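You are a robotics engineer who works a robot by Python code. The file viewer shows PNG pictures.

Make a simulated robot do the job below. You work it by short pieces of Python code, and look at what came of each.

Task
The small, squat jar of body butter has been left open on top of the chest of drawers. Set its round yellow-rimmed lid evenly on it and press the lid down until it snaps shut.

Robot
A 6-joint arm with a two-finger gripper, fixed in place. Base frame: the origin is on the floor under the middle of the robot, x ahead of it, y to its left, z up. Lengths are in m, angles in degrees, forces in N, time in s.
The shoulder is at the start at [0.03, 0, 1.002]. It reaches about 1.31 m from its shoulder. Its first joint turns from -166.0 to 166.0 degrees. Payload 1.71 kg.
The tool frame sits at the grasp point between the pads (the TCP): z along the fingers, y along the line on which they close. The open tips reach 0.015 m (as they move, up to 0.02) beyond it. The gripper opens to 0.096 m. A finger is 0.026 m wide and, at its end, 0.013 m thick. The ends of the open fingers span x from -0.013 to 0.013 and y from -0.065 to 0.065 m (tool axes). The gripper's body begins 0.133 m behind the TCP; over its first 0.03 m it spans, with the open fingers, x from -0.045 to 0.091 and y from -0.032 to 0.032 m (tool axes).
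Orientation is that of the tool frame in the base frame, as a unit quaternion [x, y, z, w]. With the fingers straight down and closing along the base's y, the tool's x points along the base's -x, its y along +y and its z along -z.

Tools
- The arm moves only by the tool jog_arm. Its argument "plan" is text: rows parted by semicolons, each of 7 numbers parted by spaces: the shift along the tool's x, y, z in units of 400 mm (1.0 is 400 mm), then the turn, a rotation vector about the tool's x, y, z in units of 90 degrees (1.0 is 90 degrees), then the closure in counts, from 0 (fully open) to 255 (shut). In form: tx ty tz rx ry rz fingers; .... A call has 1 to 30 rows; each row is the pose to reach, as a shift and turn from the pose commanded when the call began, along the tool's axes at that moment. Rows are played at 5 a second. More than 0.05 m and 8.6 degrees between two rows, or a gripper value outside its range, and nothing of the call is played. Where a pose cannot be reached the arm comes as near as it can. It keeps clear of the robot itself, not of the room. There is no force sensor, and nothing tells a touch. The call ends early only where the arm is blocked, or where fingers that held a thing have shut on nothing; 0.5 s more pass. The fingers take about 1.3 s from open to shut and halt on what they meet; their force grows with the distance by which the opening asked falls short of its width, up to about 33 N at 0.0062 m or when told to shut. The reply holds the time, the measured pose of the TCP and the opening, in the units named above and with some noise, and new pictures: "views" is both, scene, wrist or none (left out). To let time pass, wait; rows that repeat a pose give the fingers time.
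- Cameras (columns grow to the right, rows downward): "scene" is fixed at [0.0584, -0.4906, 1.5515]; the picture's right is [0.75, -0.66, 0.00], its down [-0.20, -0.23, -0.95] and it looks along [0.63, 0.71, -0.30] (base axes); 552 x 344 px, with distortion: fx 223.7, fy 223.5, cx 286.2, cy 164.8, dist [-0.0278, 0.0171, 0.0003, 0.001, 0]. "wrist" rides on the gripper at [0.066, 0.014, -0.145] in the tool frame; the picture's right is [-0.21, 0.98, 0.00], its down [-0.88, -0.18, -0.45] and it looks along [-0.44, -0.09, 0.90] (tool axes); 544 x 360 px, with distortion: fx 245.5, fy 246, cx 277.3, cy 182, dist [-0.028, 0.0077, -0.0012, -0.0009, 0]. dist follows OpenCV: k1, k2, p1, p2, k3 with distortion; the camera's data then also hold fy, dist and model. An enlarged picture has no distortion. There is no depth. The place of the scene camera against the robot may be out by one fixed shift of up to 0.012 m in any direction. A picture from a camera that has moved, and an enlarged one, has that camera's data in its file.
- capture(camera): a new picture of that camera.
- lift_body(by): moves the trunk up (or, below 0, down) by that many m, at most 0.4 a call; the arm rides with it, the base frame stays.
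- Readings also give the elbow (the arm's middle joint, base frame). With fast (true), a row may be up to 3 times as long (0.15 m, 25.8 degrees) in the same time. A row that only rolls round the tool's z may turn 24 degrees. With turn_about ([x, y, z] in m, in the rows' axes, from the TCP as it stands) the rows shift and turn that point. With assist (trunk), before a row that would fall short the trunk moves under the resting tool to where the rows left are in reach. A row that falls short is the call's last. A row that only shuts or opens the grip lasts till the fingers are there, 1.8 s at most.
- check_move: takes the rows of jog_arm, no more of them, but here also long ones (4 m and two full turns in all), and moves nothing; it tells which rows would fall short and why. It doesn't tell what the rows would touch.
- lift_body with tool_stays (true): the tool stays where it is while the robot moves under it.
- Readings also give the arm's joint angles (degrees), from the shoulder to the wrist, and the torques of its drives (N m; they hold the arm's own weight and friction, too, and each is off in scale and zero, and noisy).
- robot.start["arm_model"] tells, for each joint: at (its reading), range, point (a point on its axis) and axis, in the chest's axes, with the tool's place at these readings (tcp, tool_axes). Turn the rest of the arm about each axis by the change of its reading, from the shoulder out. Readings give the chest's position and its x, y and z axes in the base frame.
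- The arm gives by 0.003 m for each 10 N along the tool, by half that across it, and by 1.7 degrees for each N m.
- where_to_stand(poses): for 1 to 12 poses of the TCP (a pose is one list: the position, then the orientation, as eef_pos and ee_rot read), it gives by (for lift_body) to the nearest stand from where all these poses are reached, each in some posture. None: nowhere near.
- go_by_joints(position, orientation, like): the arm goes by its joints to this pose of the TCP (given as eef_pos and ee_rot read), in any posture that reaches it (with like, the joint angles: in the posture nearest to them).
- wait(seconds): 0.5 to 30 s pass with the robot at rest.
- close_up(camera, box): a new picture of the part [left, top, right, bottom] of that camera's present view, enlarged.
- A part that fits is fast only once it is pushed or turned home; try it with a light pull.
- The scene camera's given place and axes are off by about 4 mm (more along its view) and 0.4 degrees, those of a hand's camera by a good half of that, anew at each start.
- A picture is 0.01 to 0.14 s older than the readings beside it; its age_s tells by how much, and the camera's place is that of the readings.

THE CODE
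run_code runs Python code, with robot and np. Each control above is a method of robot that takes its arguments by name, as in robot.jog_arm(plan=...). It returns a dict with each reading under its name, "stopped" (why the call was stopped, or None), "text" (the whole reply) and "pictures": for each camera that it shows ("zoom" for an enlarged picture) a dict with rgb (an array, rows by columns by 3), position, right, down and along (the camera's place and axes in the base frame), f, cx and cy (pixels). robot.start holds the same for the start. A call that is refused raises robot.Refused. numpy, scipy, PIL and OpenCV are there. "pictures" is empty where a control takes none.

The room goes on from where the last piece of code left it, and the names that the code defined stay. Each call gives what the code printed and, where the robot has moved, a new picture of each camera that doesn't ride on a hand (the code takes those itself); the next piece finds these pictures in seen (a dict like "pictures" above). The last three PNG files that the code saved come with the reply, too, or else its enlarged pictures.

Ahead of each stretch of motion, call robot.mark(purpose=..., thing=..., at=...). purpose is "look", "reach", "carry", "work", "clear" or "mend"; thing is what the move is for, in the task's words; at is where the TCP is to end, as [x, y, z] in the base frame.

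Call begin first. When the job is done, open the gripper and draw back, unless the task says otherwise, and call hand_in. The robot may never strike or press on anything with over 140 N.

Request:
begin()

```text
The code runs in /workdir/runs/start0.
time: 0.0
eef_pos: [0.363, 0.4438, 1.1096]
ee_rot: [-0.001, 1.0, 0.001, -0.001]
opening: 0.096
joint angles: [-54.8, 0.2, 0.0, 106.9, -0.6, 89.5, 54.8]
joint torques: [0.51, -18.58, -0.38, -16.94, 0.04, -0.01, 0.09]
elbow: [0.0349, 0.0012, 1.5029]
trunk travel left (down, up): [-0.169, 0.221]
chest position: [0.0159, 0.001, 1.0019]
chest axes: [[0.9999, -0.0002, -0.0156], [0.0002, 1.0, -0.0001], [0.0156, 0.0001, 0.9999]]
at 0 s; pictures: scene
```

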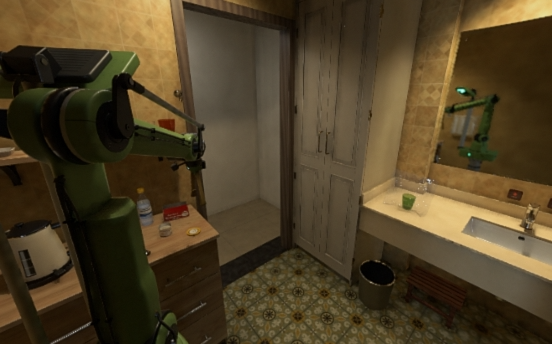

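```python
from PIL import Image
import json
print({k:v for k,v in robot.start.items() if k not in('pictures',)})
def save(p,name,s=1):
    im=Image.fromarray(np.asarray(p['rgb']).astype(np.uint8))
    if s!=1: im=im.resize((int(im.width*s),int(im.height*s)),Image.LANCZOS)
    im.save(name)
r=robot.close_up(camera='scene',box=[125,180,235,260])
z0=r['pictures']['zoom']; save(z0,'z0.png')
print({k:v for k,v in z0.items() if k!='rgb'}, z0['rgb'].shape)
r=robot.capture(camera='wrist')
w0=r['pictures']['wrist']; save(w0,'w0.png',2)
print({k:v for k,v in w0.items() if k!='rgb'})
```

```text
{'stopped': None, 'text': 'time: 0.0\neef_pos: [0.363, 0.4438, 1.1096]\nee_rot: [-0.001, 1.0, 0.001, -0.001]\nopening: 0.096\njoint angles: [-54.8, 0.2, 0.0, 106.9, -0.6, 89.5, 54.8]\njoint torques: [0.51, -18.58, -0.38, -16.94, 0.04, -0.01, 0.09]\nelbow: [0.0349, 0.0012, 1.5029]\ntrunk travel left (down, up): [-0.169, 0.221]\nchest position: [0.0159, 0.001, 1.0019]\nchest axes: [[0.9999, -0.0002, -0.0156], [0.0002, 1.0, -0.0001], [0.0156, 0.0001, 0.9999]]', 'time': 0.0, 'eef_pos': [0.363, 0.4438, 1.1096], 'ee_rot': [-0.001, 1.0, 0.001, -0.001], 'opening': 0.096, 'joint angles': [-54.8, 0.2, 0.0, 106.9, -0.6, 89.5, 54.8], 'joint torques': [0.51, -18.58, -0.38, -16.94, 0.04, -0.01, 0.09], 'elbow': [0.0349, 0.0012, 1.5029], 'trunk travel left (down, up)': [-0.169, 0.221], 'chest position': [0.0159, 0.001, 1.0019], 'chest axes': [[0.9999, -0.0002, -0.0156], [0.0002, 1.0, -0.0001], [0.0156, 0.0001, 0.9999]], 'arm_model': {'at': [-54.78, 0.16, 0.0, 106.94, -0.63, 89.46, 54.78], 'range': [[-164.0, 164.0], [-52.0, 84.0], [0.0, 0.0], [28.0, 167.0], [-164.0, 164.0], [-115.0, 115.0], [-172.0, 172.0]], 'point': [[0.0172, -0.0001, -0.1773], [0.0144, -0.0001, 0.0006], [0.0123, 0.0003, 0.1504], [0.0074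, 0.001, 0.4998], [0.2637, 0.3612, 0.3695], [0.3213, 0.4429, 0.3704], [0.3233, 0.4429, 0.3054]], 'axis': [[0.0156, 0.0001, -0.9999], [0.0, 0.0, 0.0], [0.0, 0.0, 0.0], [0.0, 0.0, 0.0], [0.5766, 0.817, 0.009], [-0.8167, 0.5766, -0.0237], [0.03, 0.0014, -0.9996]], 'slides': [False, False, False, False, False, False, False], 'tcp': [0.3289, 0.4432, 0.1185], 'tool_axes': [[-0.9996, -0.0001, -0.03], [-0.0001, 1.0, 0.0014], [0.03, 0.0014, -0.9996]]}}
{'position': array([ 0.0584, -0.4906,  1.5515]), 'right': array([ 0.7473, -0.6645,  0.    ]), 'down': array([-0.2002, -0.2251, -0.9535]), 'along': array([ 0.6337,  0.7125, -0.3012]), 'f': 954.5, 'cx': 734.0, 'cy': -64.9, 'age_s': 0.114} (347, 552, 3)
{'position': array([0.2979, 0.4573, 1.2544]), 'right': array([0.206 , 0.9785, 0.0026]), 'down': array([ 0.8769, -0.1858,  0.4433]), 'along': array([ 0.4343, -0.089 , -0.8964]), 'f': 245.5, 'cx': 277.3, 'cy': 182.0, 'fy': 246.0, 'dist': array([-0.028 ,  0.0077, -0.0012, -0.0009,  0.    ]), 'model': 'radial', 'age_s': 0.102}
at 0 s; pictures: z0.png, w0.png
```

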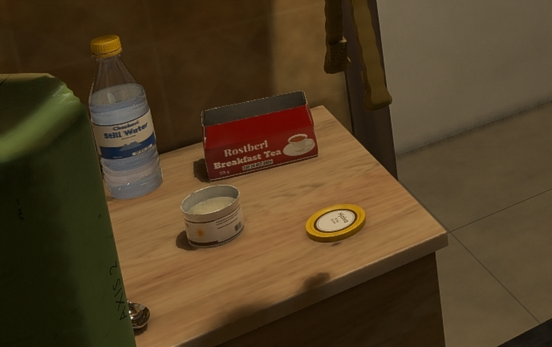

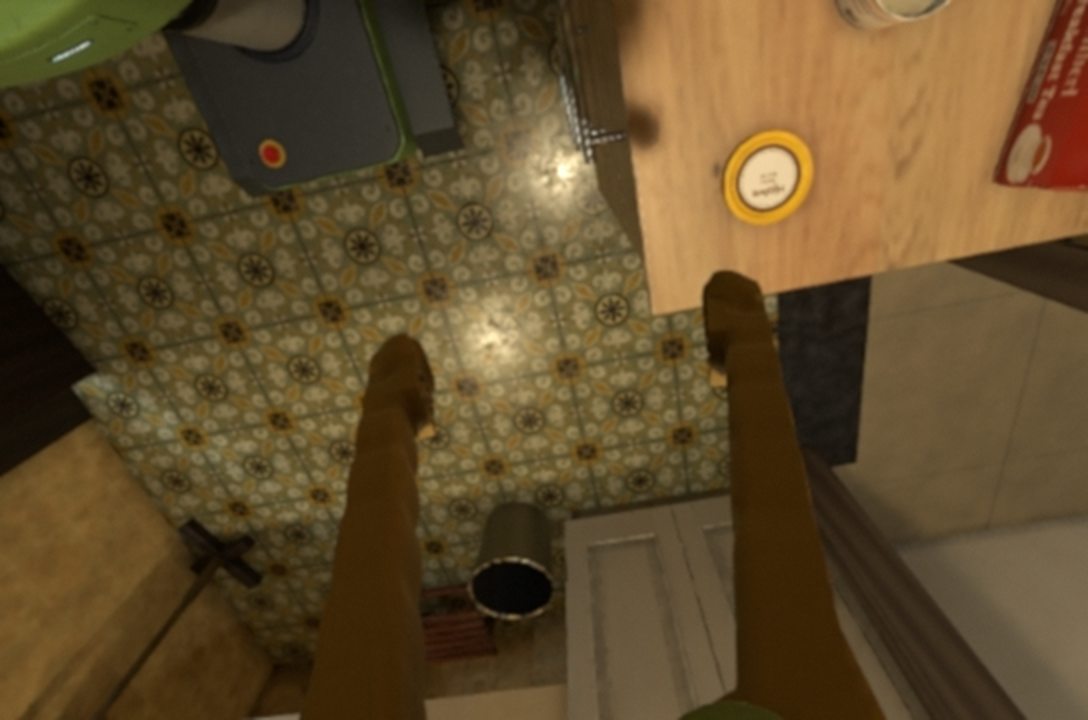

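```python
r=robot.close_up(camera='scene',box=[152,211,208,246])
z1=r['pictures']['zoom']; save(z1,'z1.png',2)
print({k:v for k,v in z1.items() if k!='rgb'}, z1['rgb'].shape)
r=robot.close_up(camera='wrist',box=[335,55,435,121])
z2=r['pictures']['zoom']; save(z2,'z2.png',2)
print({k:v for k,v in z2.items() if k!='rgb'}, z2['rgb'].shape)
r=robot.close_up(camera='wrist',box=[290,0,544,168])
z3=r['pictures']['zoom']; save(z3,'z3.png',2)
print({k:v for k,v in z3.items() if k!='rgb'}, z3['rgb'].shape)
```

```text
{'position': array([ 0.0584, -0.4906,  1.5515]), 'right': array([ 0.7473, -0.6645,  0.    ]), 'down': array([-0.2002, -0.2251, -0.9535]), 'along': array([ 0.6337,  0.7125, -0.3012]), 'f': 2160.1, 'cx': 1311.0, 'cy': -447.3, 'age_s': 0.114} (347, 552, 3)
{'position': array([0.2979, 0.4573, 1.2544]), 'right': array([0.206 , 0.9785, 0.0026]), 'down': array([ 0.8769, -0.1858,  0.4433]), 'along': array([ 0.4343, -0.089 , -0.8964]), 'f': 1302.7, 'cx': -307.1, 'cy': 682.3, 'age_s': 0.102} (358, 544, 3)
{'position': array([0.2979, 0.4573, 1.2544]), 'right': array([0.206 , 0.9785, 0.0026]), 'down': array([ 0.8769, -0.1858,  0.4433]), 'along': array([ 0.4343, -0.089 , -0.8964]), 'f': 510.9, 'cx': -26.6, 'cy': 387.0, 'age_s': 0.102} (358, 544, 3)
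at 0 s; pictures: z1.png, z2.png, z3.png
```

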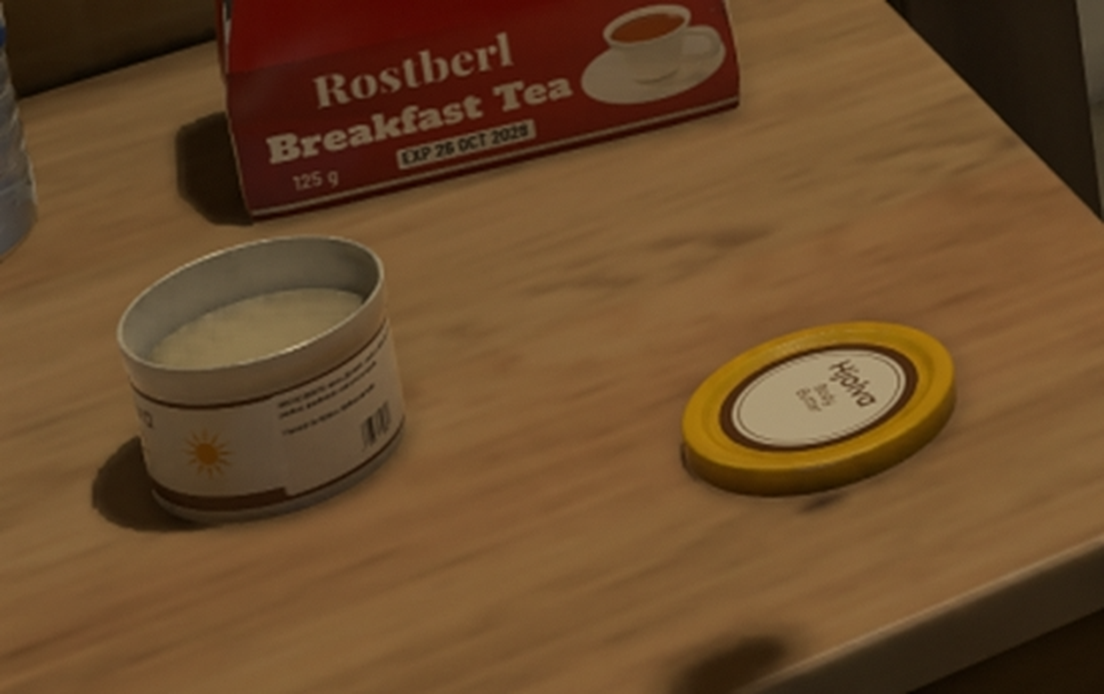

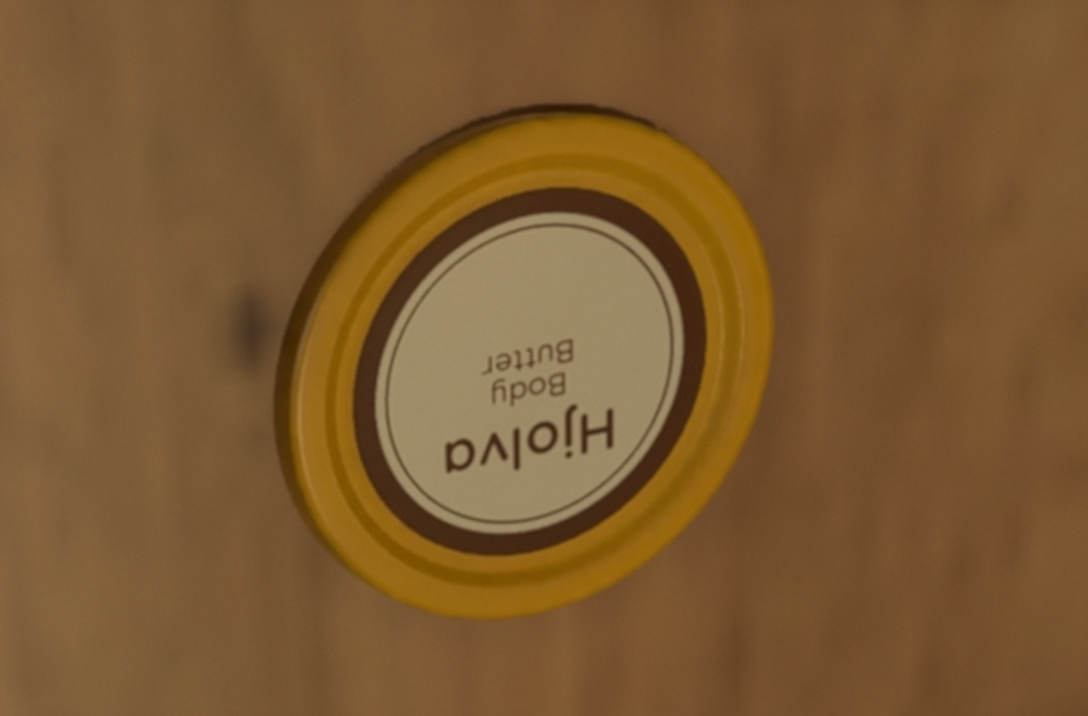

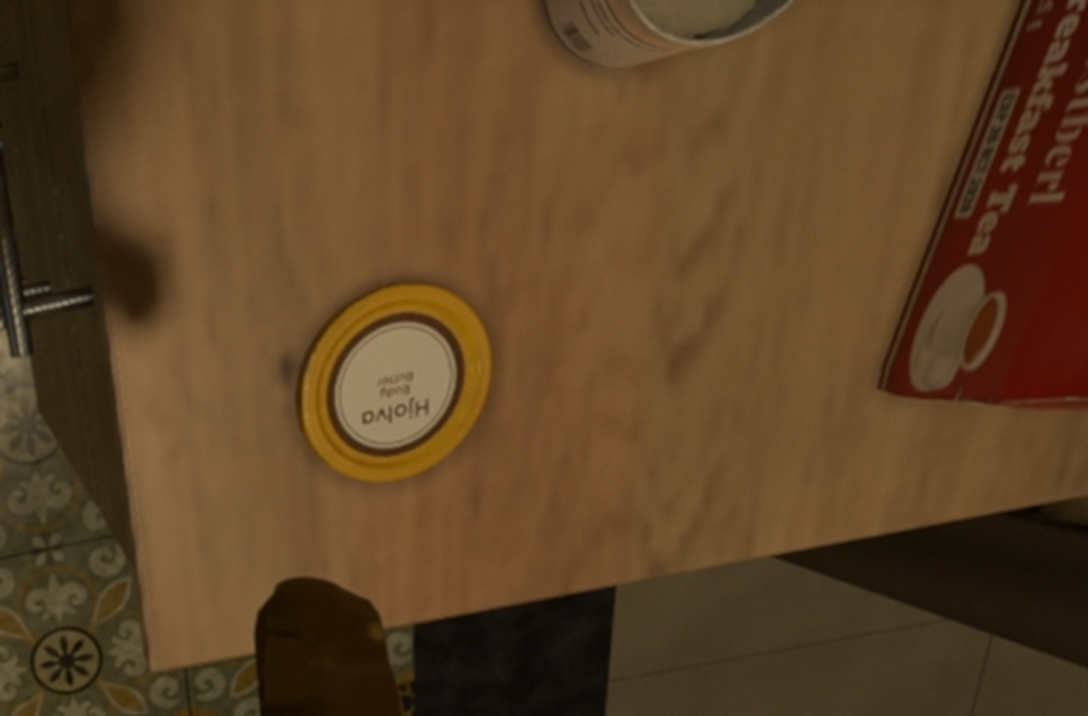

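```python
import cv2
from scipy.spatial.transform import Rotation as Rot
from scipy.optimize import least_squares
def ray(p,u,v):
    if 'dist' in p:
        K=np.array([[p['f'],0,p['cx']],[0,p.get('fy',p['f']),p['cy']],[0,0,1.]])
        x,y=cv2.undistortPoints(np.array([[[u,v]]],float),K,np.array(p['dist'],float))[0,0]
    else:
        x=(u-p['cx'])/p['f'];y=(v-p['cy'])/p['f']
    d=x*np.array(p['right'])+y*np.array(p['down'])+np.array(p['along'])
    return np.array(p['position'],float),d/np.linalg.norm(d)
def proj(p,X):
    X=np.atleast_2d(X)-np.array(p['position'])
    M=np.array([p['right'],p['down'],p['along']]).T
    c=np.linalg.solve(M,X.T).T
    x=c[:,0]/c[:,2];y=c[:,1]/c[:,2]
    if 'dist' in p:
        k1,k2,p1,p2,k3=p['dist'];r2=x*x+y*y
        s=1+k1*r2+k2*r2**2+k3*r2**3
        x,y=x*s+2*p1*x*y+p2*(r2+2*x*x),y*s+p1*(r2+2*y*y)+2*p2*x*y
    return np.c_[x*p['f']+p['cx'],y*p.get('fy',p['f'])+p['cy']]
def tri(*rs):
    A=np.zeros((3,3));b=np.zeros(3)
    for o,d in rs:
        P=np.eye(3)-np.outer(d,d);A+=P;b+=P@o
    X=np.linalg.solve(A,b)
    return X,[np.linalg.norm(np.cross(X-o,d)) for o,d in rs]
def onz(r,z):
    o,d=r;return o+d*(z-o[2])/d[2]
def h(u,v,s=2): return (u+.5)/s-.5,(v+.5)/s-.5
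np.set_printoptions(precision=4,suppress=True)
print('lid',tri(ray(z1,*h(820,397)),ray(z2,*h(529,373))))
print('knot',tri(ray(z1,*h(821,502)),ray(z2,*h(250,330))))
print('box corner',tri(ray(z1,*h(739,106)),ray(z3,*h(881,387))))
print('table corner',tri(ray(z0,447,233),ray(z3,*h(151,671))))
```

```text
lid (array([0.3712, 0.6133, 0.8501]), [np.float64(0.0008127553072479841), np.float64(0.0008127553072479031)])
knot (array([0.3575, 0.576 , 0.8427]), [np.float64(0.00033833714288858825), np.float64(0.00033833714288845673)])
box corner (array([0.4107, 0.7938, 0.846 ]), [np.float64(0.0012681133862762674), np.float64(0.0012681133862762922)])
table corner (array([0.4702, 0.5125, 0.8379]), [np.float64(0.0010575076066423237), np.float64(0.0010575076066423894)])
at 0 s; pictures: none, as the robot has not moved
```

```python
def fitc(P):
    P=np.array(P)[:,:2]
    A=np.c_[2*P,np.ones(len(P))];s=np.linalg.lstsq(A,(P**2).sum(1),rcond=None)[0]
    R=np.sqrt(s[2]+s[0]**2+s[1]**2)
    return s[:2],R,np.std(np.linalg.norm(P-s[:2],axis=1))
lid_top=[(773,320),(757,228),(700,155),(620,120),(540,117),(440,155),(350,243),(304,340),(294,420),(315,515),(380,588),(490,619),(600,590),(700,510),(755,415)]
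lid_topS=[(683,430),(700,390),(760,345),(860,321),(925,335),(954,375),(930,420),(870,455),(770,475),(710,463)]
for z in (0.847,0.851,0.855):
    print(z,fitc([onz(ray(z2,*h(*q)),z) for q in lid_top]),fitc([onz(ray(z1,*h(*q)),z) for q in lid_topS]))
lid_bot=[(684,465),(715,487),(770,495),(830,488),(890,467),(935,437),(955,405)]
print('lid bottom',fitc([onz(ray(z1,*h(*q)),.843) for q in lid_bot]))
jar_top=[(118,335),(135,298),(180,267),(240,244),(305,236),(360,245),(384,274),(368,308),(320,341),(255,364),(190,371),(140,361)]
jar_bot=[(157,503),(180,517),(220,523),(280,515),(340,495),(385,467),(404,435)]
print('jar bottom',fitc([onz(ray(z1,*h(*q)),.843) for q in jar_bot]))
for z in (0.88,0.885,0.89,0.895,0.90):
    print(z,fitc([onz(ray(z1,*h(*q)),z) for q in jar_top]))
```

```text
0.847 (array([0.3715, 0.6149]), np.float64(0.034710475459527414), np.float64(0.00012796634937705965)) (array([0.3737, 0.6183]), np.float64(0.03584577028487844), np.float64(0.0007873623724186879))
0.851 (array([0.3707, 0.6134]), np.float64(0.03436967550410436), np.float64(0.00012670992964827803)) (array([0.3719, 0.612 ]), np.float64(0.03564224568425795), np.float64(0.0007828918976285151))
0.855 (array([0.37  , 0.6118]), np.float64(0.03402887554868724), np.float64(0.000125453509919493)) (array([0.3701, 0.6057]), np.float64(0.03543872108363373), np.float64(0.0007784214228383478))
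lid bottom (array([0.3719, 0.6145]), np.float64(0.035899432501046644), np.float64(0.0002799602270287471))
jar bottom (array([0.2553, 0.6954]), np.float64(0.03099138968444065), np.float64(0.0004301863074669814))
0.88 (array([0.2584, 0.7152]), np.float64(0.03311636291494342), np.float64(0.0006806227752028043))
0.885 (array([0.257 , 0.7062]), np.float64(0.03286977793418052), np.float64(0.0006755548468691698))
0.89 (array([0.2555, 0.6973]), np.float64(0.03262319295343047), np.float64(0.0006704869185355891))
0.895 (array([0.254 , 0.6883]), np.float64(0.03237660797269184), np.float64(0.00066541899020197))
0.9 (array([0.2525, 0.6793]), np.float64(0.03213002299193379), np.float64(0.0006603510618684024))
at 0 s; pictures: none, as the robot has not moved
```

```python
S0=robot.start['pictures']['scene']
print(proj(S0,[0.363,0.4438,1.1096]))
r=robot.close_up(camera='scene',box=[150,150,250,215])
z4=r['pictures']['zoom']; im=np.clip(z4['rgb'].astype(float)*2,0,255); save({'rgb':im},'z4.png',2)
r=robot.close_up(camera='wrist',box=[160,110,410,270])
z5=r['pictures']['zoom']; im=np.clip(z5['rgb'].astype(float)*2,0,255); save({'rgb':im},'z5.png',2)
save(S0,'s0.png',2)
```

```text
[[197.9881 198.4549]]
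at 0 s; pictures: z4.png, z5.png, s0.png
```

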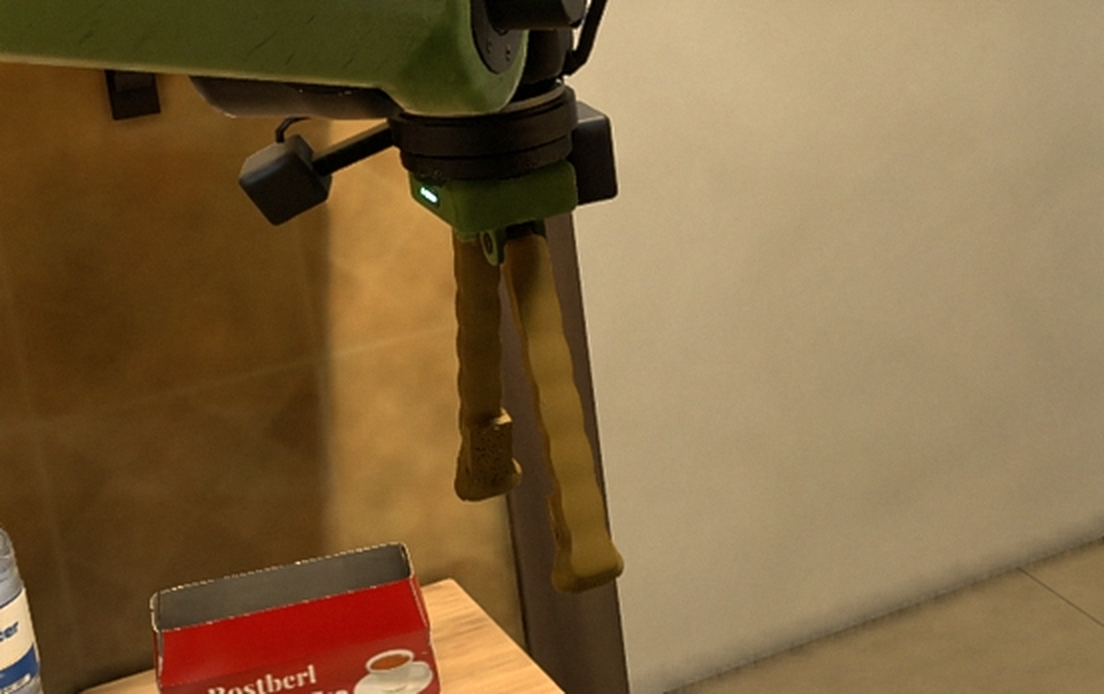

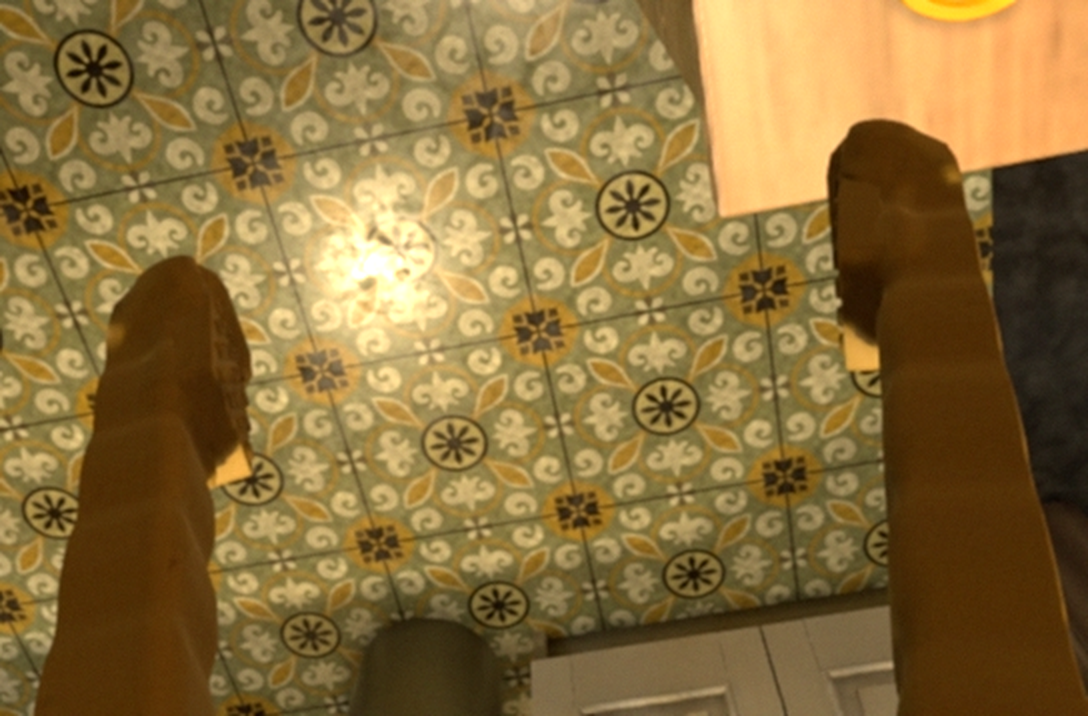

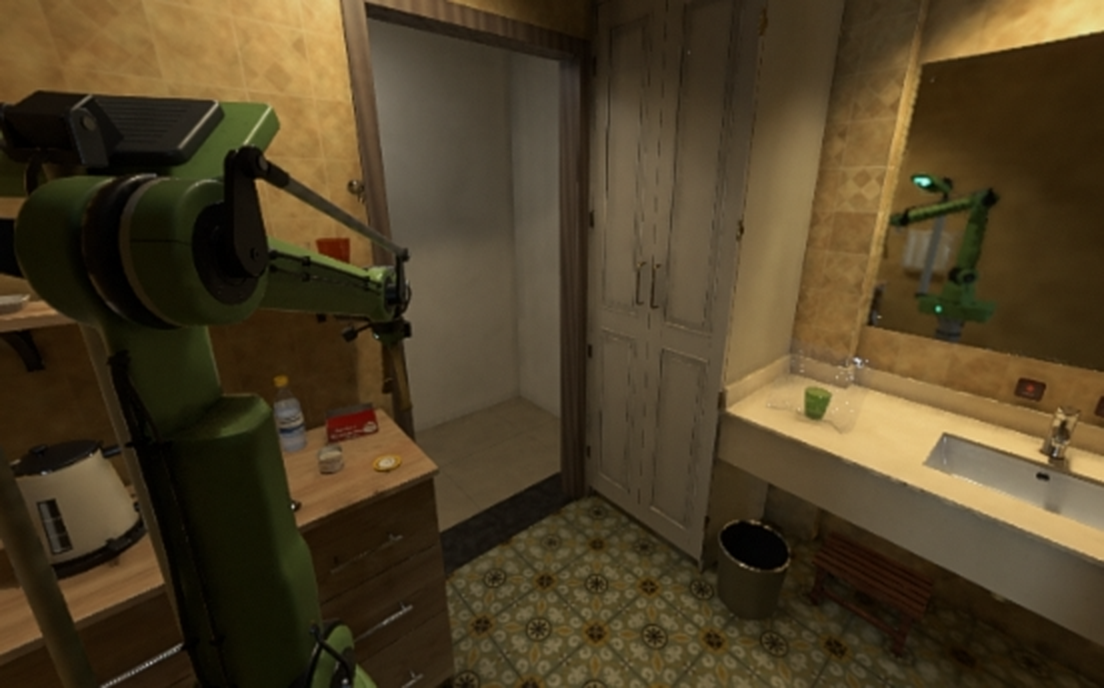

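```python
r=robot.close_up(camera='scene',box=[176,182,218,208])
z6=r['pictures']['zoom']; im=np.clip(z6['rgb'].astype(float)*2.2,0,255); save({'rgb':im},'z6.png',2)
print('bottle base',onz(ray(z0,133,180),.843))
b=onz(ray(z0,133,180),.843); o,d=ray(z0,105,40); print('top',o+d*(b[1]-o[1])/d[1])
print('box',onz(ray(z0,207,181),.843),onz(ray(z0,318,157),.843))
print('thing',onz(ray(z0,135,322),.843))
q=[0,1,0,0]
print(robot.where_to_stand(poses=[[0.371,0.613,0.862]+q,[0.255,0.696,0.89]+q,[0.255,0.696,1.0]+q])['text'])
r=robot.close_up(camera='scene',box=[0,90,260,260])
z7=r['pictures']['zoom']; im=np.clip(z7['rgb'].astype(float)*1.5,0,255); save({'rgb':im},'z7.png',2)
```

```text
bottle base [0.2035 0.9023 0.843 ]
top [0.206  0.9023 1.0491]
box [0.278  0.8327 0.843 ] [0.4127 0.7964 0.843 ]
thing [0.1445 0.5791 0.843 ]
by: 0.0
at 0 s; pictures: scene, z6.png, z7.png
```

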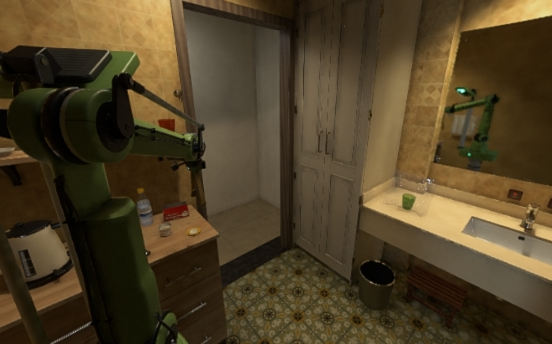

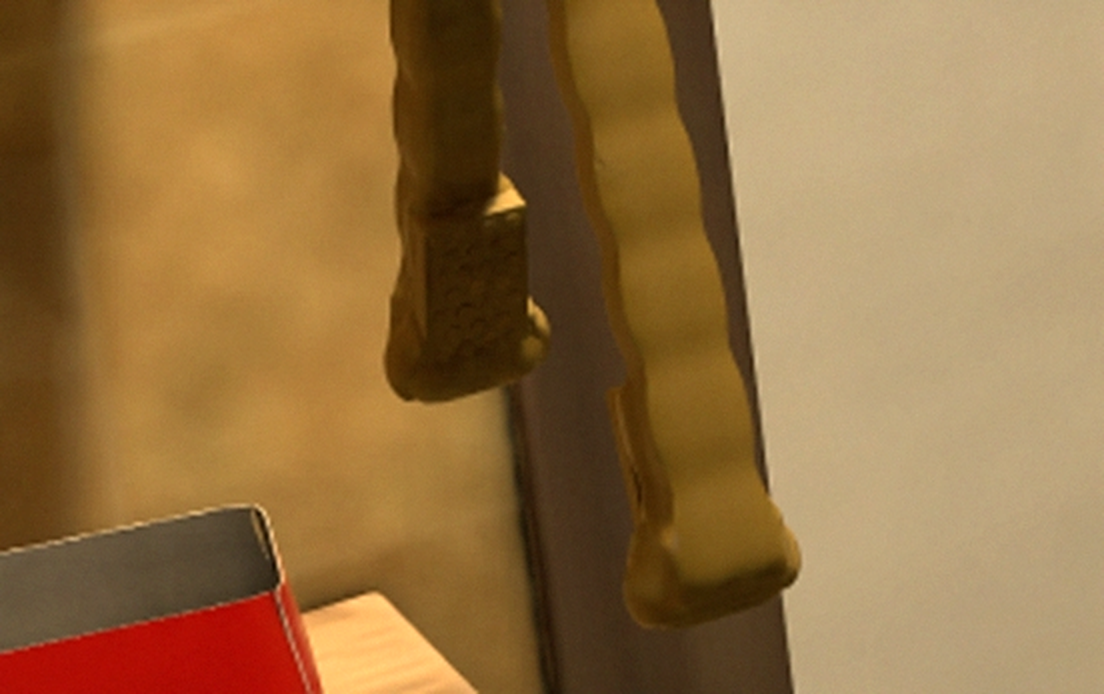

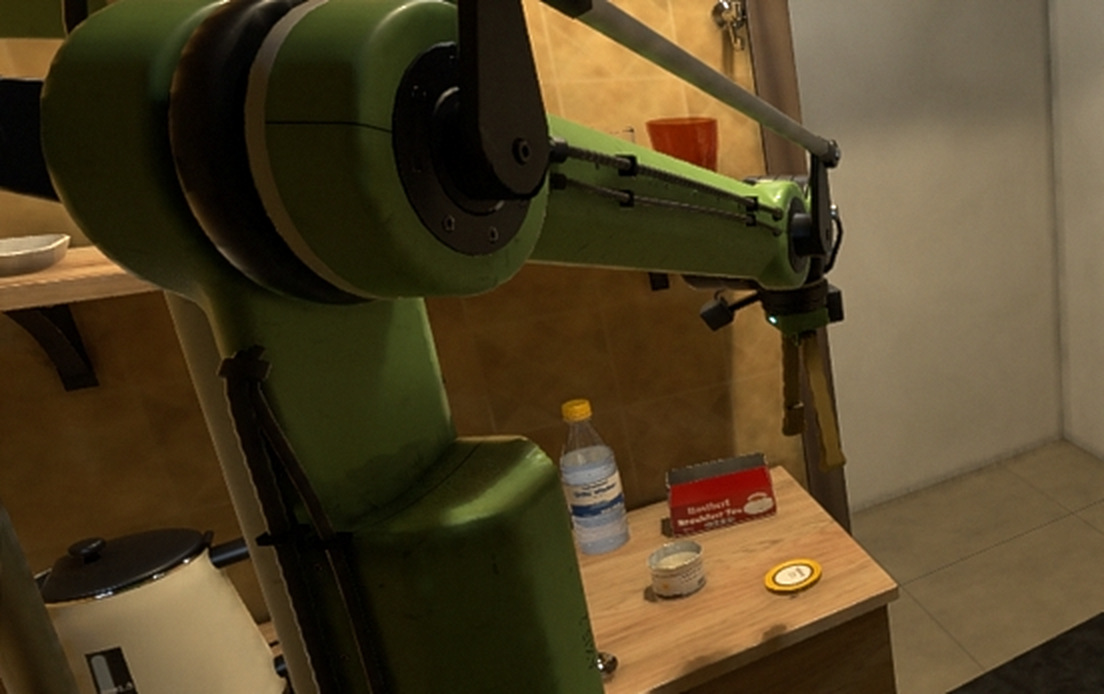

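```python
print('back corner',onz(ray(z0,322,105),.843),'back edge',onz(ray(z0,165,153),.843),'front',onz(ray(z0,447,233),.843),onz(ray(z0,200,325),.843))
def ony(r,y):
    o,d=r;return o+d*(y-o[1])/d[1]
for wy in (0.98,1.0,1.02):
    p=ony(ray(z7,*h(90,246)),wy); print(wy,p,onz(ray(z7,*h(110,275)),p[2]),onz(ray(z7,*h(2,288)),p[2]), ony(ray(z7,*h(80,388)),wy), ony(ray(z7,*h(660,290)),wy))
```

```text
back corner [0.4729 0.9526 0.843 ] back edge [0.253 0.953 0.843] front [0.4684 0.5057 0.843 ] [0.1957 0.5273 0.843 ]
0.98 [-0.1819  0.98    1.3217] [-0.1458  0.7932  1.3217] [-0.2111  0.7928  1.3217] [-0.2256  0.98    1.1695] [0.347  0.98   1.1681]
1.0 [-0.1852  1.      1.3186] [-0.1486  0.8106  1.3186] [-0.2147  0.8103  1.3186] [-0.2295  1.      1.1643] [0.3509 1.     1.1629]
1.02 [-0.1884  1.02    1.3154] [-0.1513  0.8281  1.3154] [-0.2184  0.8277  1.3154] [-0.2334  1.02    1.1591] [0.3548 1.02   1.1577]
at 0 s; pictures: none, as the robot has not moved
```

```python
cmd_p=np.array([0.363,0.4438,1.1096]); cmd_R=Rot.from_quat([-0.001,1,0.001,-0.001])
R0=Rot.from_quat([0,1,0,0])
log=[]
def play(pts,views='none',check=False):
    """pts: list of (pos,Rot,grip)"""
    global cmd_p,cmd_R
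    rows=[]
    for p,R,g in pts:
        t=cmd_R.inv().apply(np.array(p)-cmd_p)/0.4
        rv=(cmd_R.inv()*R).as_rotvec(degrees=True)/90
        rows.append(' '.join('%.6f'%v for v in [*t,*rv])+' %d'%round(g))
    plan='; '.join(rows)
    if check: return robot.check_move(plan=plan)
    r=robot.jog_arm(plan=plan,views=views) if views!='none' else robot.jog_arm(plan=plan)
    cmd_p=np.array(pts[-1][0],float);cmd_R=pts[-1][1]
    log.append(r)
    print('cmd',cmd_p,'stopped',r['stopped']);print(r['text'])
    return r
def ease(n):
    t=np.arange(1,n+1)/n;return t*t*(3-2*t)
def bez(P,s):
    P=[np.array(p,float) for p in P]
    while len(P)>1:P=[a*(1-s)+b*s for a,b in zip(P[:-1],P[1:])]
    return P[0]
def zoomat(cam,p,X,half,name,gain=1.5):
    u,v=proj(p,X)[0];H,W=p['rgb'].shape[:2]
    hh=half*H/W
    u=min(max(u,half),W-half);v=min(max(v,hh),H-hh)
    z=robot.close_up(camera=cam,box=[int(round(u-half)),int(round(v-hh)),int(round(u+half)),int(round(v+hh))])['pictures']['zoom']
    if name: save({'rgb':np.clip(z['rgb'].astype(float)*gain,0,255)},name,2)
    return z
tgt=np.array([0.371,0.6135,0.90])
pts=[(bez([cmd_p,[0.369,0.58,1.07],tgt+[0,0,0.09],tgt],s),R0,0) for s in ease(12)]
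print(play(pts,check=True)['text'])
robot.mark(purpose='reach',thing='yellow-rimmed lid',at=[0.371,0.6135,0.862])
r=play(pts,'wrist')
w1=r['pictures']['wrist'];save(w1,'w1.png',2)
z8=zoomat('wrist',w1,[0.371,0.6135,0.851],75,'z8.png')
```

```text
every row is in reach
cmd [0.371  0.6135 0.9   ] stopped None
time: 3.5
eef_pos: [0.3712, 0.6136, 0.8997]
ee_rot: [-0.001, 1.0, 0.001, -0.001]
opening: 0.096
joint angles: [-62.1, 27.7, 0.0, 128.4, -0.6, 89.6, 62.1]
joint torques: [-0.16, -32.02, -0.23, -14.13, -0.05, -0.02, 0.12]
elbow: [0.137, 0.2043, 1.4456]
joints allow a turn about the tool's z of: [110.0, -230.0]
trunk travel left (down, up): [-0.169, 0.221]
chest position: [0.0159, 0.0011, 1.0019]
chest axes: [[0.9999, -0.0002, -0.0155], [0.0001, 1.0, -0.0002], [0.0155, 0.0001, 0.9999]]
at 4 s; pictures: scene, w1.png, z8.png
```

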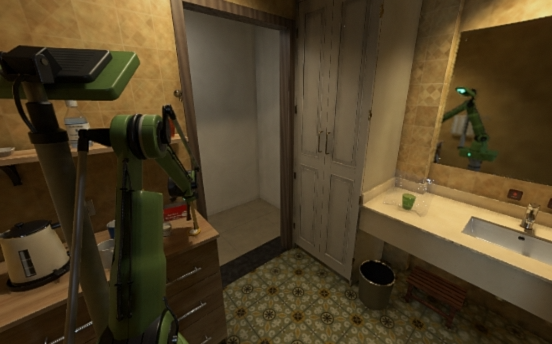

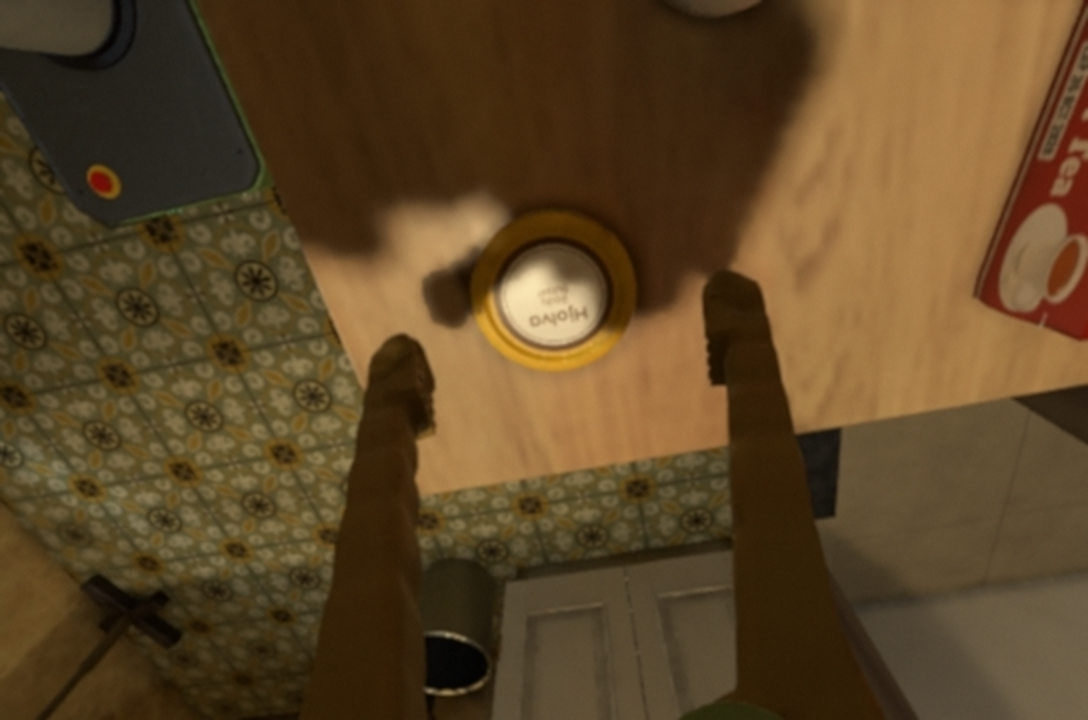

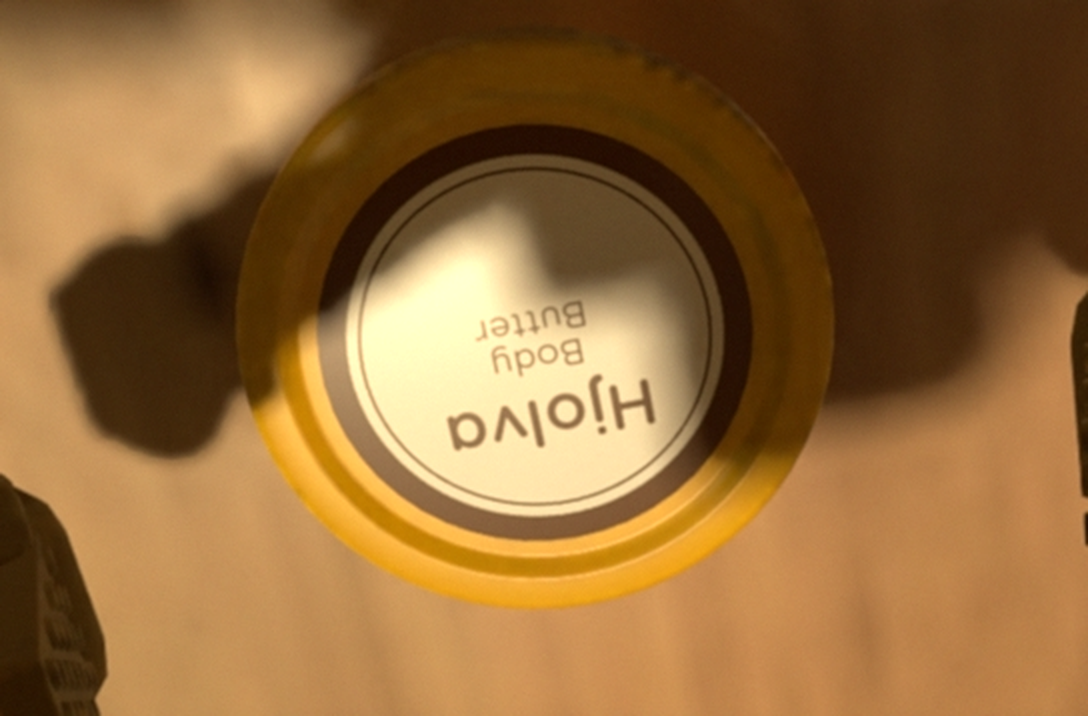

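```python
from scipy.ndimage import map_coordinates, gaussian_filter1d
def circ(c,R,ang,n=(0,0,1)):
    n=np.array(n,float);n/=np.linalg.norm(n)
    a=np.cross([0,1,0],n);a/=np.linalg.norm(a);b=np.cross(n,a)
    return np.array(c)+R*(np.outer(np.cos(ang),a)+np.outer(np.sin(ang),b))
def edges(p,c,r0,r1,sign,angs=None,chan=None):
    img=p['rgb'].astype(float)
    g=np.log(img.mean(2)+10) if chan is None else chan(img)
    out=[]
    if angs is None: angs=np.arange(0,360,5)
    rs=np.linspace(r0,r1,120)
    for a in np.radians(angs):
        P=np.array(c)+np.outer(rs,[np.cos(a),np.sin(a),0]);uv=proj(p,P)
        v=map_coordinates(g,[uv[:,1],uv[:,0]],order=1,mode='nearest')
        d=gaussian_filter1d(v,3,order=1)*sign
        out.append(uv[np.argmax(d)])
    return np.array(out)
def rfit(p,uv,z):
    P=np.array([onz(ray(p,*q),z) for q in uv]);m=np.ones(len(P),bool)
    for i in range(5):
        c,R,s=fitc(P[m]);e=np.abs(np.linalg.norm(P[:,:2]-c,axis=1)-R);m=e<max(2*s,5e-5)
    return c,round(R,5),round(s,5),m.sum()
lin=lambda im:im.mean(2)
e2=edges(z2,[0.3707,0.6134,0.851],0.0205,0.024,-1,chan=lin)
c8=onz(ray(z8,*h(535,338)),.851)
e8=edges(z8,c8,0.0205,0.024,-1,chan=lin)
e1=edges(z1,onz(ray(z1,*h(820,397)),.851),0.0205,0.024,-1,chan=lin)
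for z in (0.846,0.848,0.85,0.852,0.854):
    print(z,rfit(z2,e2,z),rfit(z8,e8,z),rfit(z1,e1,z))
outer=[(236,330),(250,410),(300,505),(400,577),(535,609),(670,579),(770,500),(822,400),(833,315)]
print(fitc([onz(ray(z8,*h(*q)),.85) for q in outer]))
z9=zoomat('scene',S0,[0.371,0.6135,0.87],28,'z9.png',2)
```

```text
0.846 (array([0.3716, 0.6149]), np.float64(0.02224), np.float64(3e-05), np.int64(62)) (array([0.3704, 0.6126]), np.float64(0.0221), np.float64(2e-05), np.int64(67)) (array([0.3737, 0.6201]), np.float64(0.02254), np.float64(0.00018), np.int64(60))
0.848 (array([0.3713, 0.6141]), np.float64(0.02213), np.float64(3e-05), np.int64(62)) (array([0.3698, 0.6127]), np.float64(0.02188), np.float64(2e-05), np.int64(67)) (array([0.3728, 0.617 ]), np.float64(0.02248), np.float64(0.00018), np.int64(60))
0.85 (array([0.3709, 0.6134]), np.float64(0.02202), np.float64(3e-05), np.int64(62)) (array([0.3691, 0.6129]), np.float64(0.02166), np.float64(2e-05), np.int64(67)) (array([0.3719, 0.6138]), np.float64(0.02241), np.float64(0.00018), np.int64(60))
0.852 (array([0.3705, 0.6126]), np.float64(0.02191), np.float64(3e-05), np.int64(62)) (array([0.3685, 0.613 ]), np.float64(0.02144), np.float64(2e-05), np.int64(67)) (array([0.371 , 0.6107]), np.float64(0.02235), np.float64(0.00018), np.int64(60))
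0.854 (array([0.3702, 0.6118]), np.float64(0.0218), np.float64(3e-05), np.int64(62)) (array([0.3678, 0.6131]), np.float64(0.02122), np.float64(2e-05), np.int64(67)) (array([0.3701, 0.6075]), np.float64(0.02228), np.float64(0.00018), np.int64(60))
(array([0.3692, 0.6128]), np.float64(0.03424613520711646), np.float64(0.00014921786181551564))
at 4 s; pictures: z9.png
```

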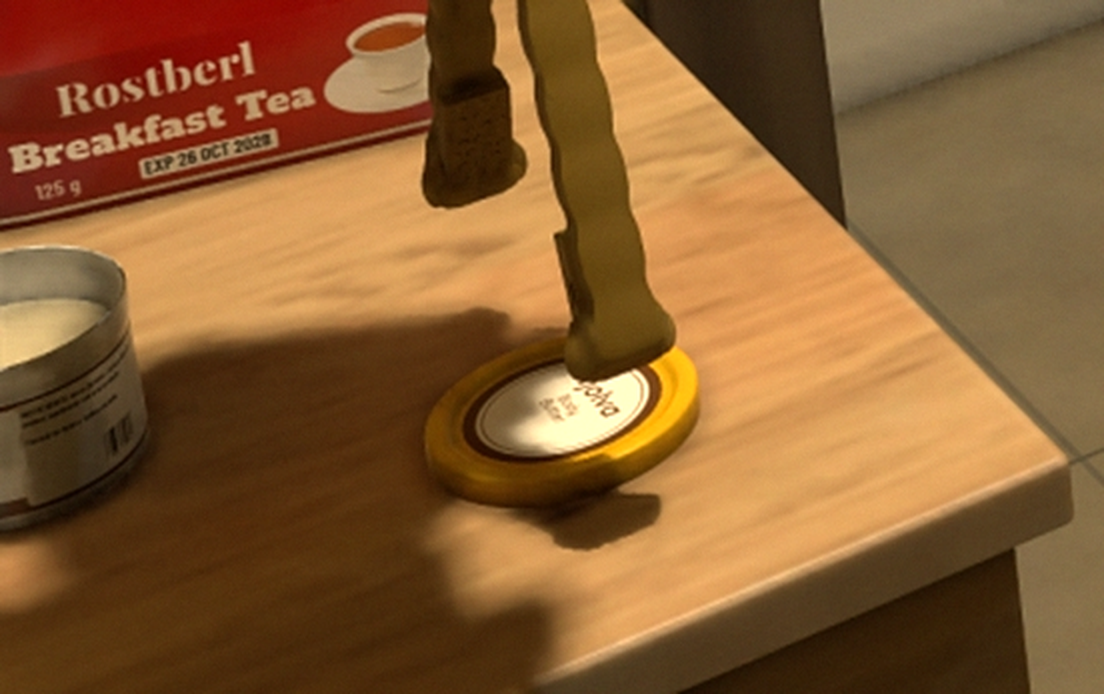

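```python
from PIL import ImageDraw
def overlay(p,sets,name,gain=1.5,s=2):
    im=Image.fromarray(np.clip(p['rgb'].astype(float)*gain,0,255).astype(np.uint8));im=im.resize((im.width*s,im.height*s),Image.LANCZOS)
    d=ImageDraw.Draw(im)
    for P,col in sets:
        for u,v in (proj(p,P)+.5)*s-.5: d.ellipse([u-1.5,v-1.5,u+1.5,v+1.5],fill=col)
    im.save(name)
def toolpts(r,P): return np.array(r['eef_pos'])+Rot.from_quat(r['ee_rot']).apply(P)
tipbox=[[x,y,0.015] for x in np.linspace(-.013,.013,9) for y in (-.065,-.052,.052,.065)]
r1=log[-1]
z10=robot.close_up(camera='scene',box=[176,212,218,238])['pictures']['zoom']
overlay(z10,[(toolpts(r1,tipbox),'cyan')],'a.png',2)
overlay(z6,[(toolpts(robot.start,tipbox),'cyan')],'b.png',2)
z11=robot.close_up(camera='wrist',box=[160,80,410,245])['pictures']['zoom']
overlay(z11,[(toolpts(r1,tipbox),'cyan'),(toolpts(r1,[[x,y,0] for x in np.linspace(-.009,.009,5) for y in(-.048,.048)]),'red')],'c.png',2)
for i in range(4):
    rr=robot.capture(camera='wrist');p=rr['pictures']['wrist'];print(p['position'],p['right'],p['along'],rr.get('eef_pos'),rr.get('joint torques'))
```

```text
[0.3056 0.6264 1.045 ] [0.2059 0.9786 0.0014] [ 0.4329 -0.0898 -0.897 ] None None
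[0.3056 0.6264 1.045 ] [0.2059 0.9786 0.0014] [ 0.4329 -0.0898 -0.897 ] None None
[0.3056 0.6264 1.045 ] [0.2059 0.9786 0.0014] [ 0.4329 -0.0898 -0.897 ] None None
[0.3056 0.6264 1.045 ] [0.2059 0.9786 0.0014] [ 0.4329 -0.0898 -0.897 ] None None
at 4 s; pictures: a.png, b.png, c.png
```

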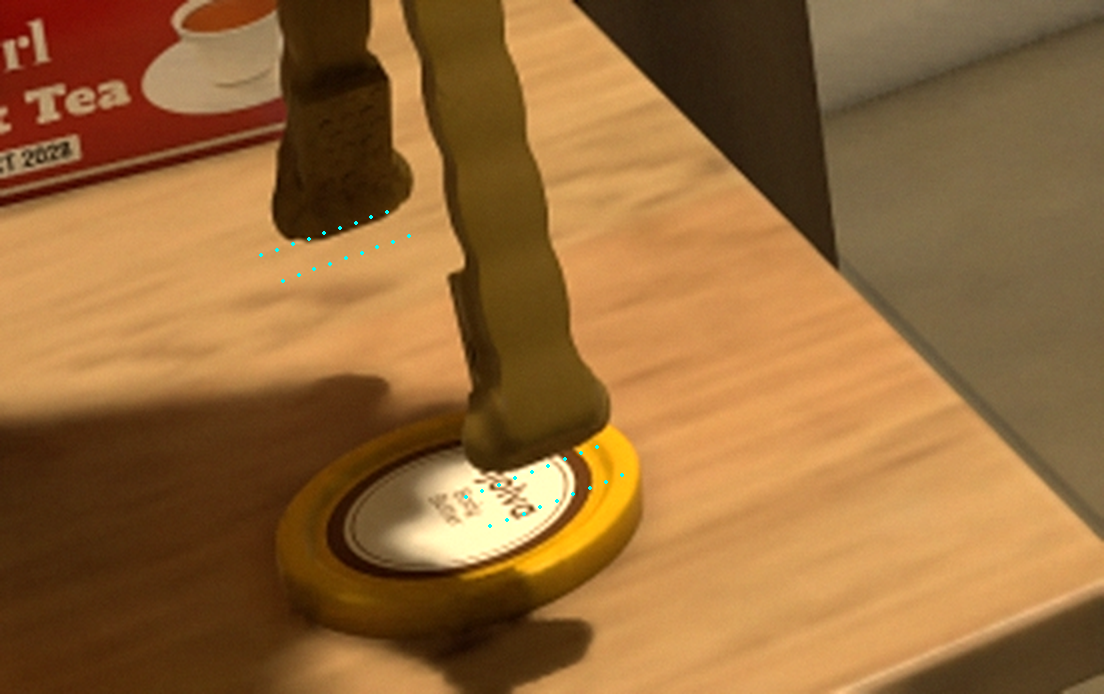

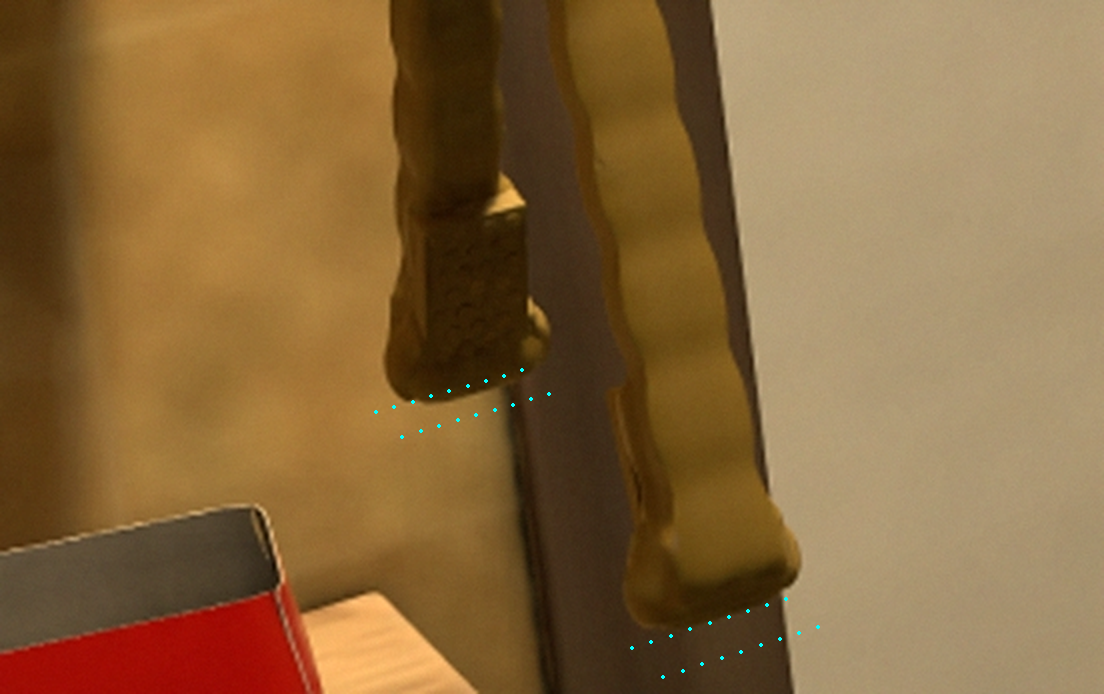

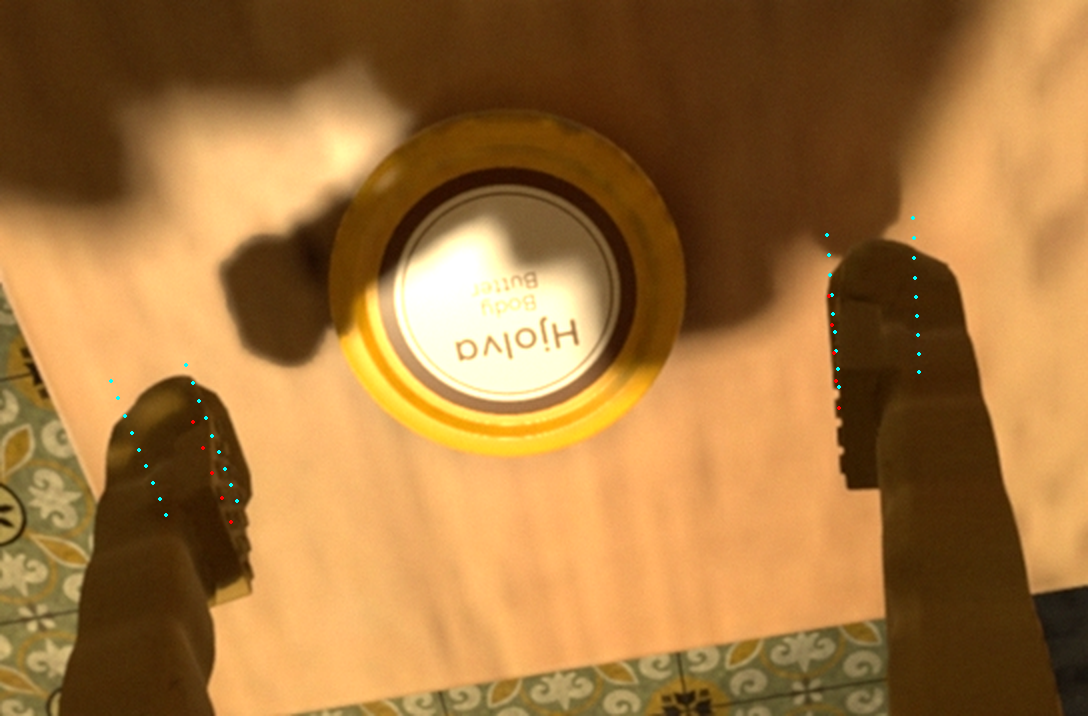

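```python
z12=robot.close_up(camera='wrist',box=[290,0,544,230])['pictures']['zoom']
z13=robot.close_up(camera='wrist',box=[60,0,360,270])['pictures']['zoom']
def ortho(p,z,x0,x1,y0,y1,res):
    xs=np.arange(x0,x1,res);ys=np.arange(y0,y1,res)
    X,Y=np.meshgrid(xs,ys,indexing='ij')
    uv=proj(p,np.c_[X.ravel(),Y.ravel(),np.full(X.size,z)]).reshape(*X.shape,2).astype(np.float32)
    return cv2.remap(np.ascontiguousarray(p['rgb']).astype(np.uint8),uv[...,0],uv[...,1],cv2.INTER_CUBIC),uv
A,uvA=ortho(z3,.838,.25,.50,.49,.87,.0006);B,uvB=ortho(z12,.838,.25,.50,.49,.87,.0006);C,uvC=ortho(z13,.838,.25,.50,.49,.87,.0006)
BC=np.where(B.sum(2,keepdims=True)>0,B,C)
Image.fromarray(np.clip(np.vstack([A,BC]).astype(float)*1.5,0,255).astype(np.uint8)).save('a.png')
save({'rgb':np.clip(z12['rgb']*1.5,0,255)},'b.png',2);save({'rgb':np.clip(z13['rgb']*1.5,0,255)},'c.png',2)
print(z12['rgb'].shape,z13['rgb'].shape)
```

```text
(358, 544, 3) (358, 544, 3)
at 4 s; pictures: a.png, b.png, c.png
```

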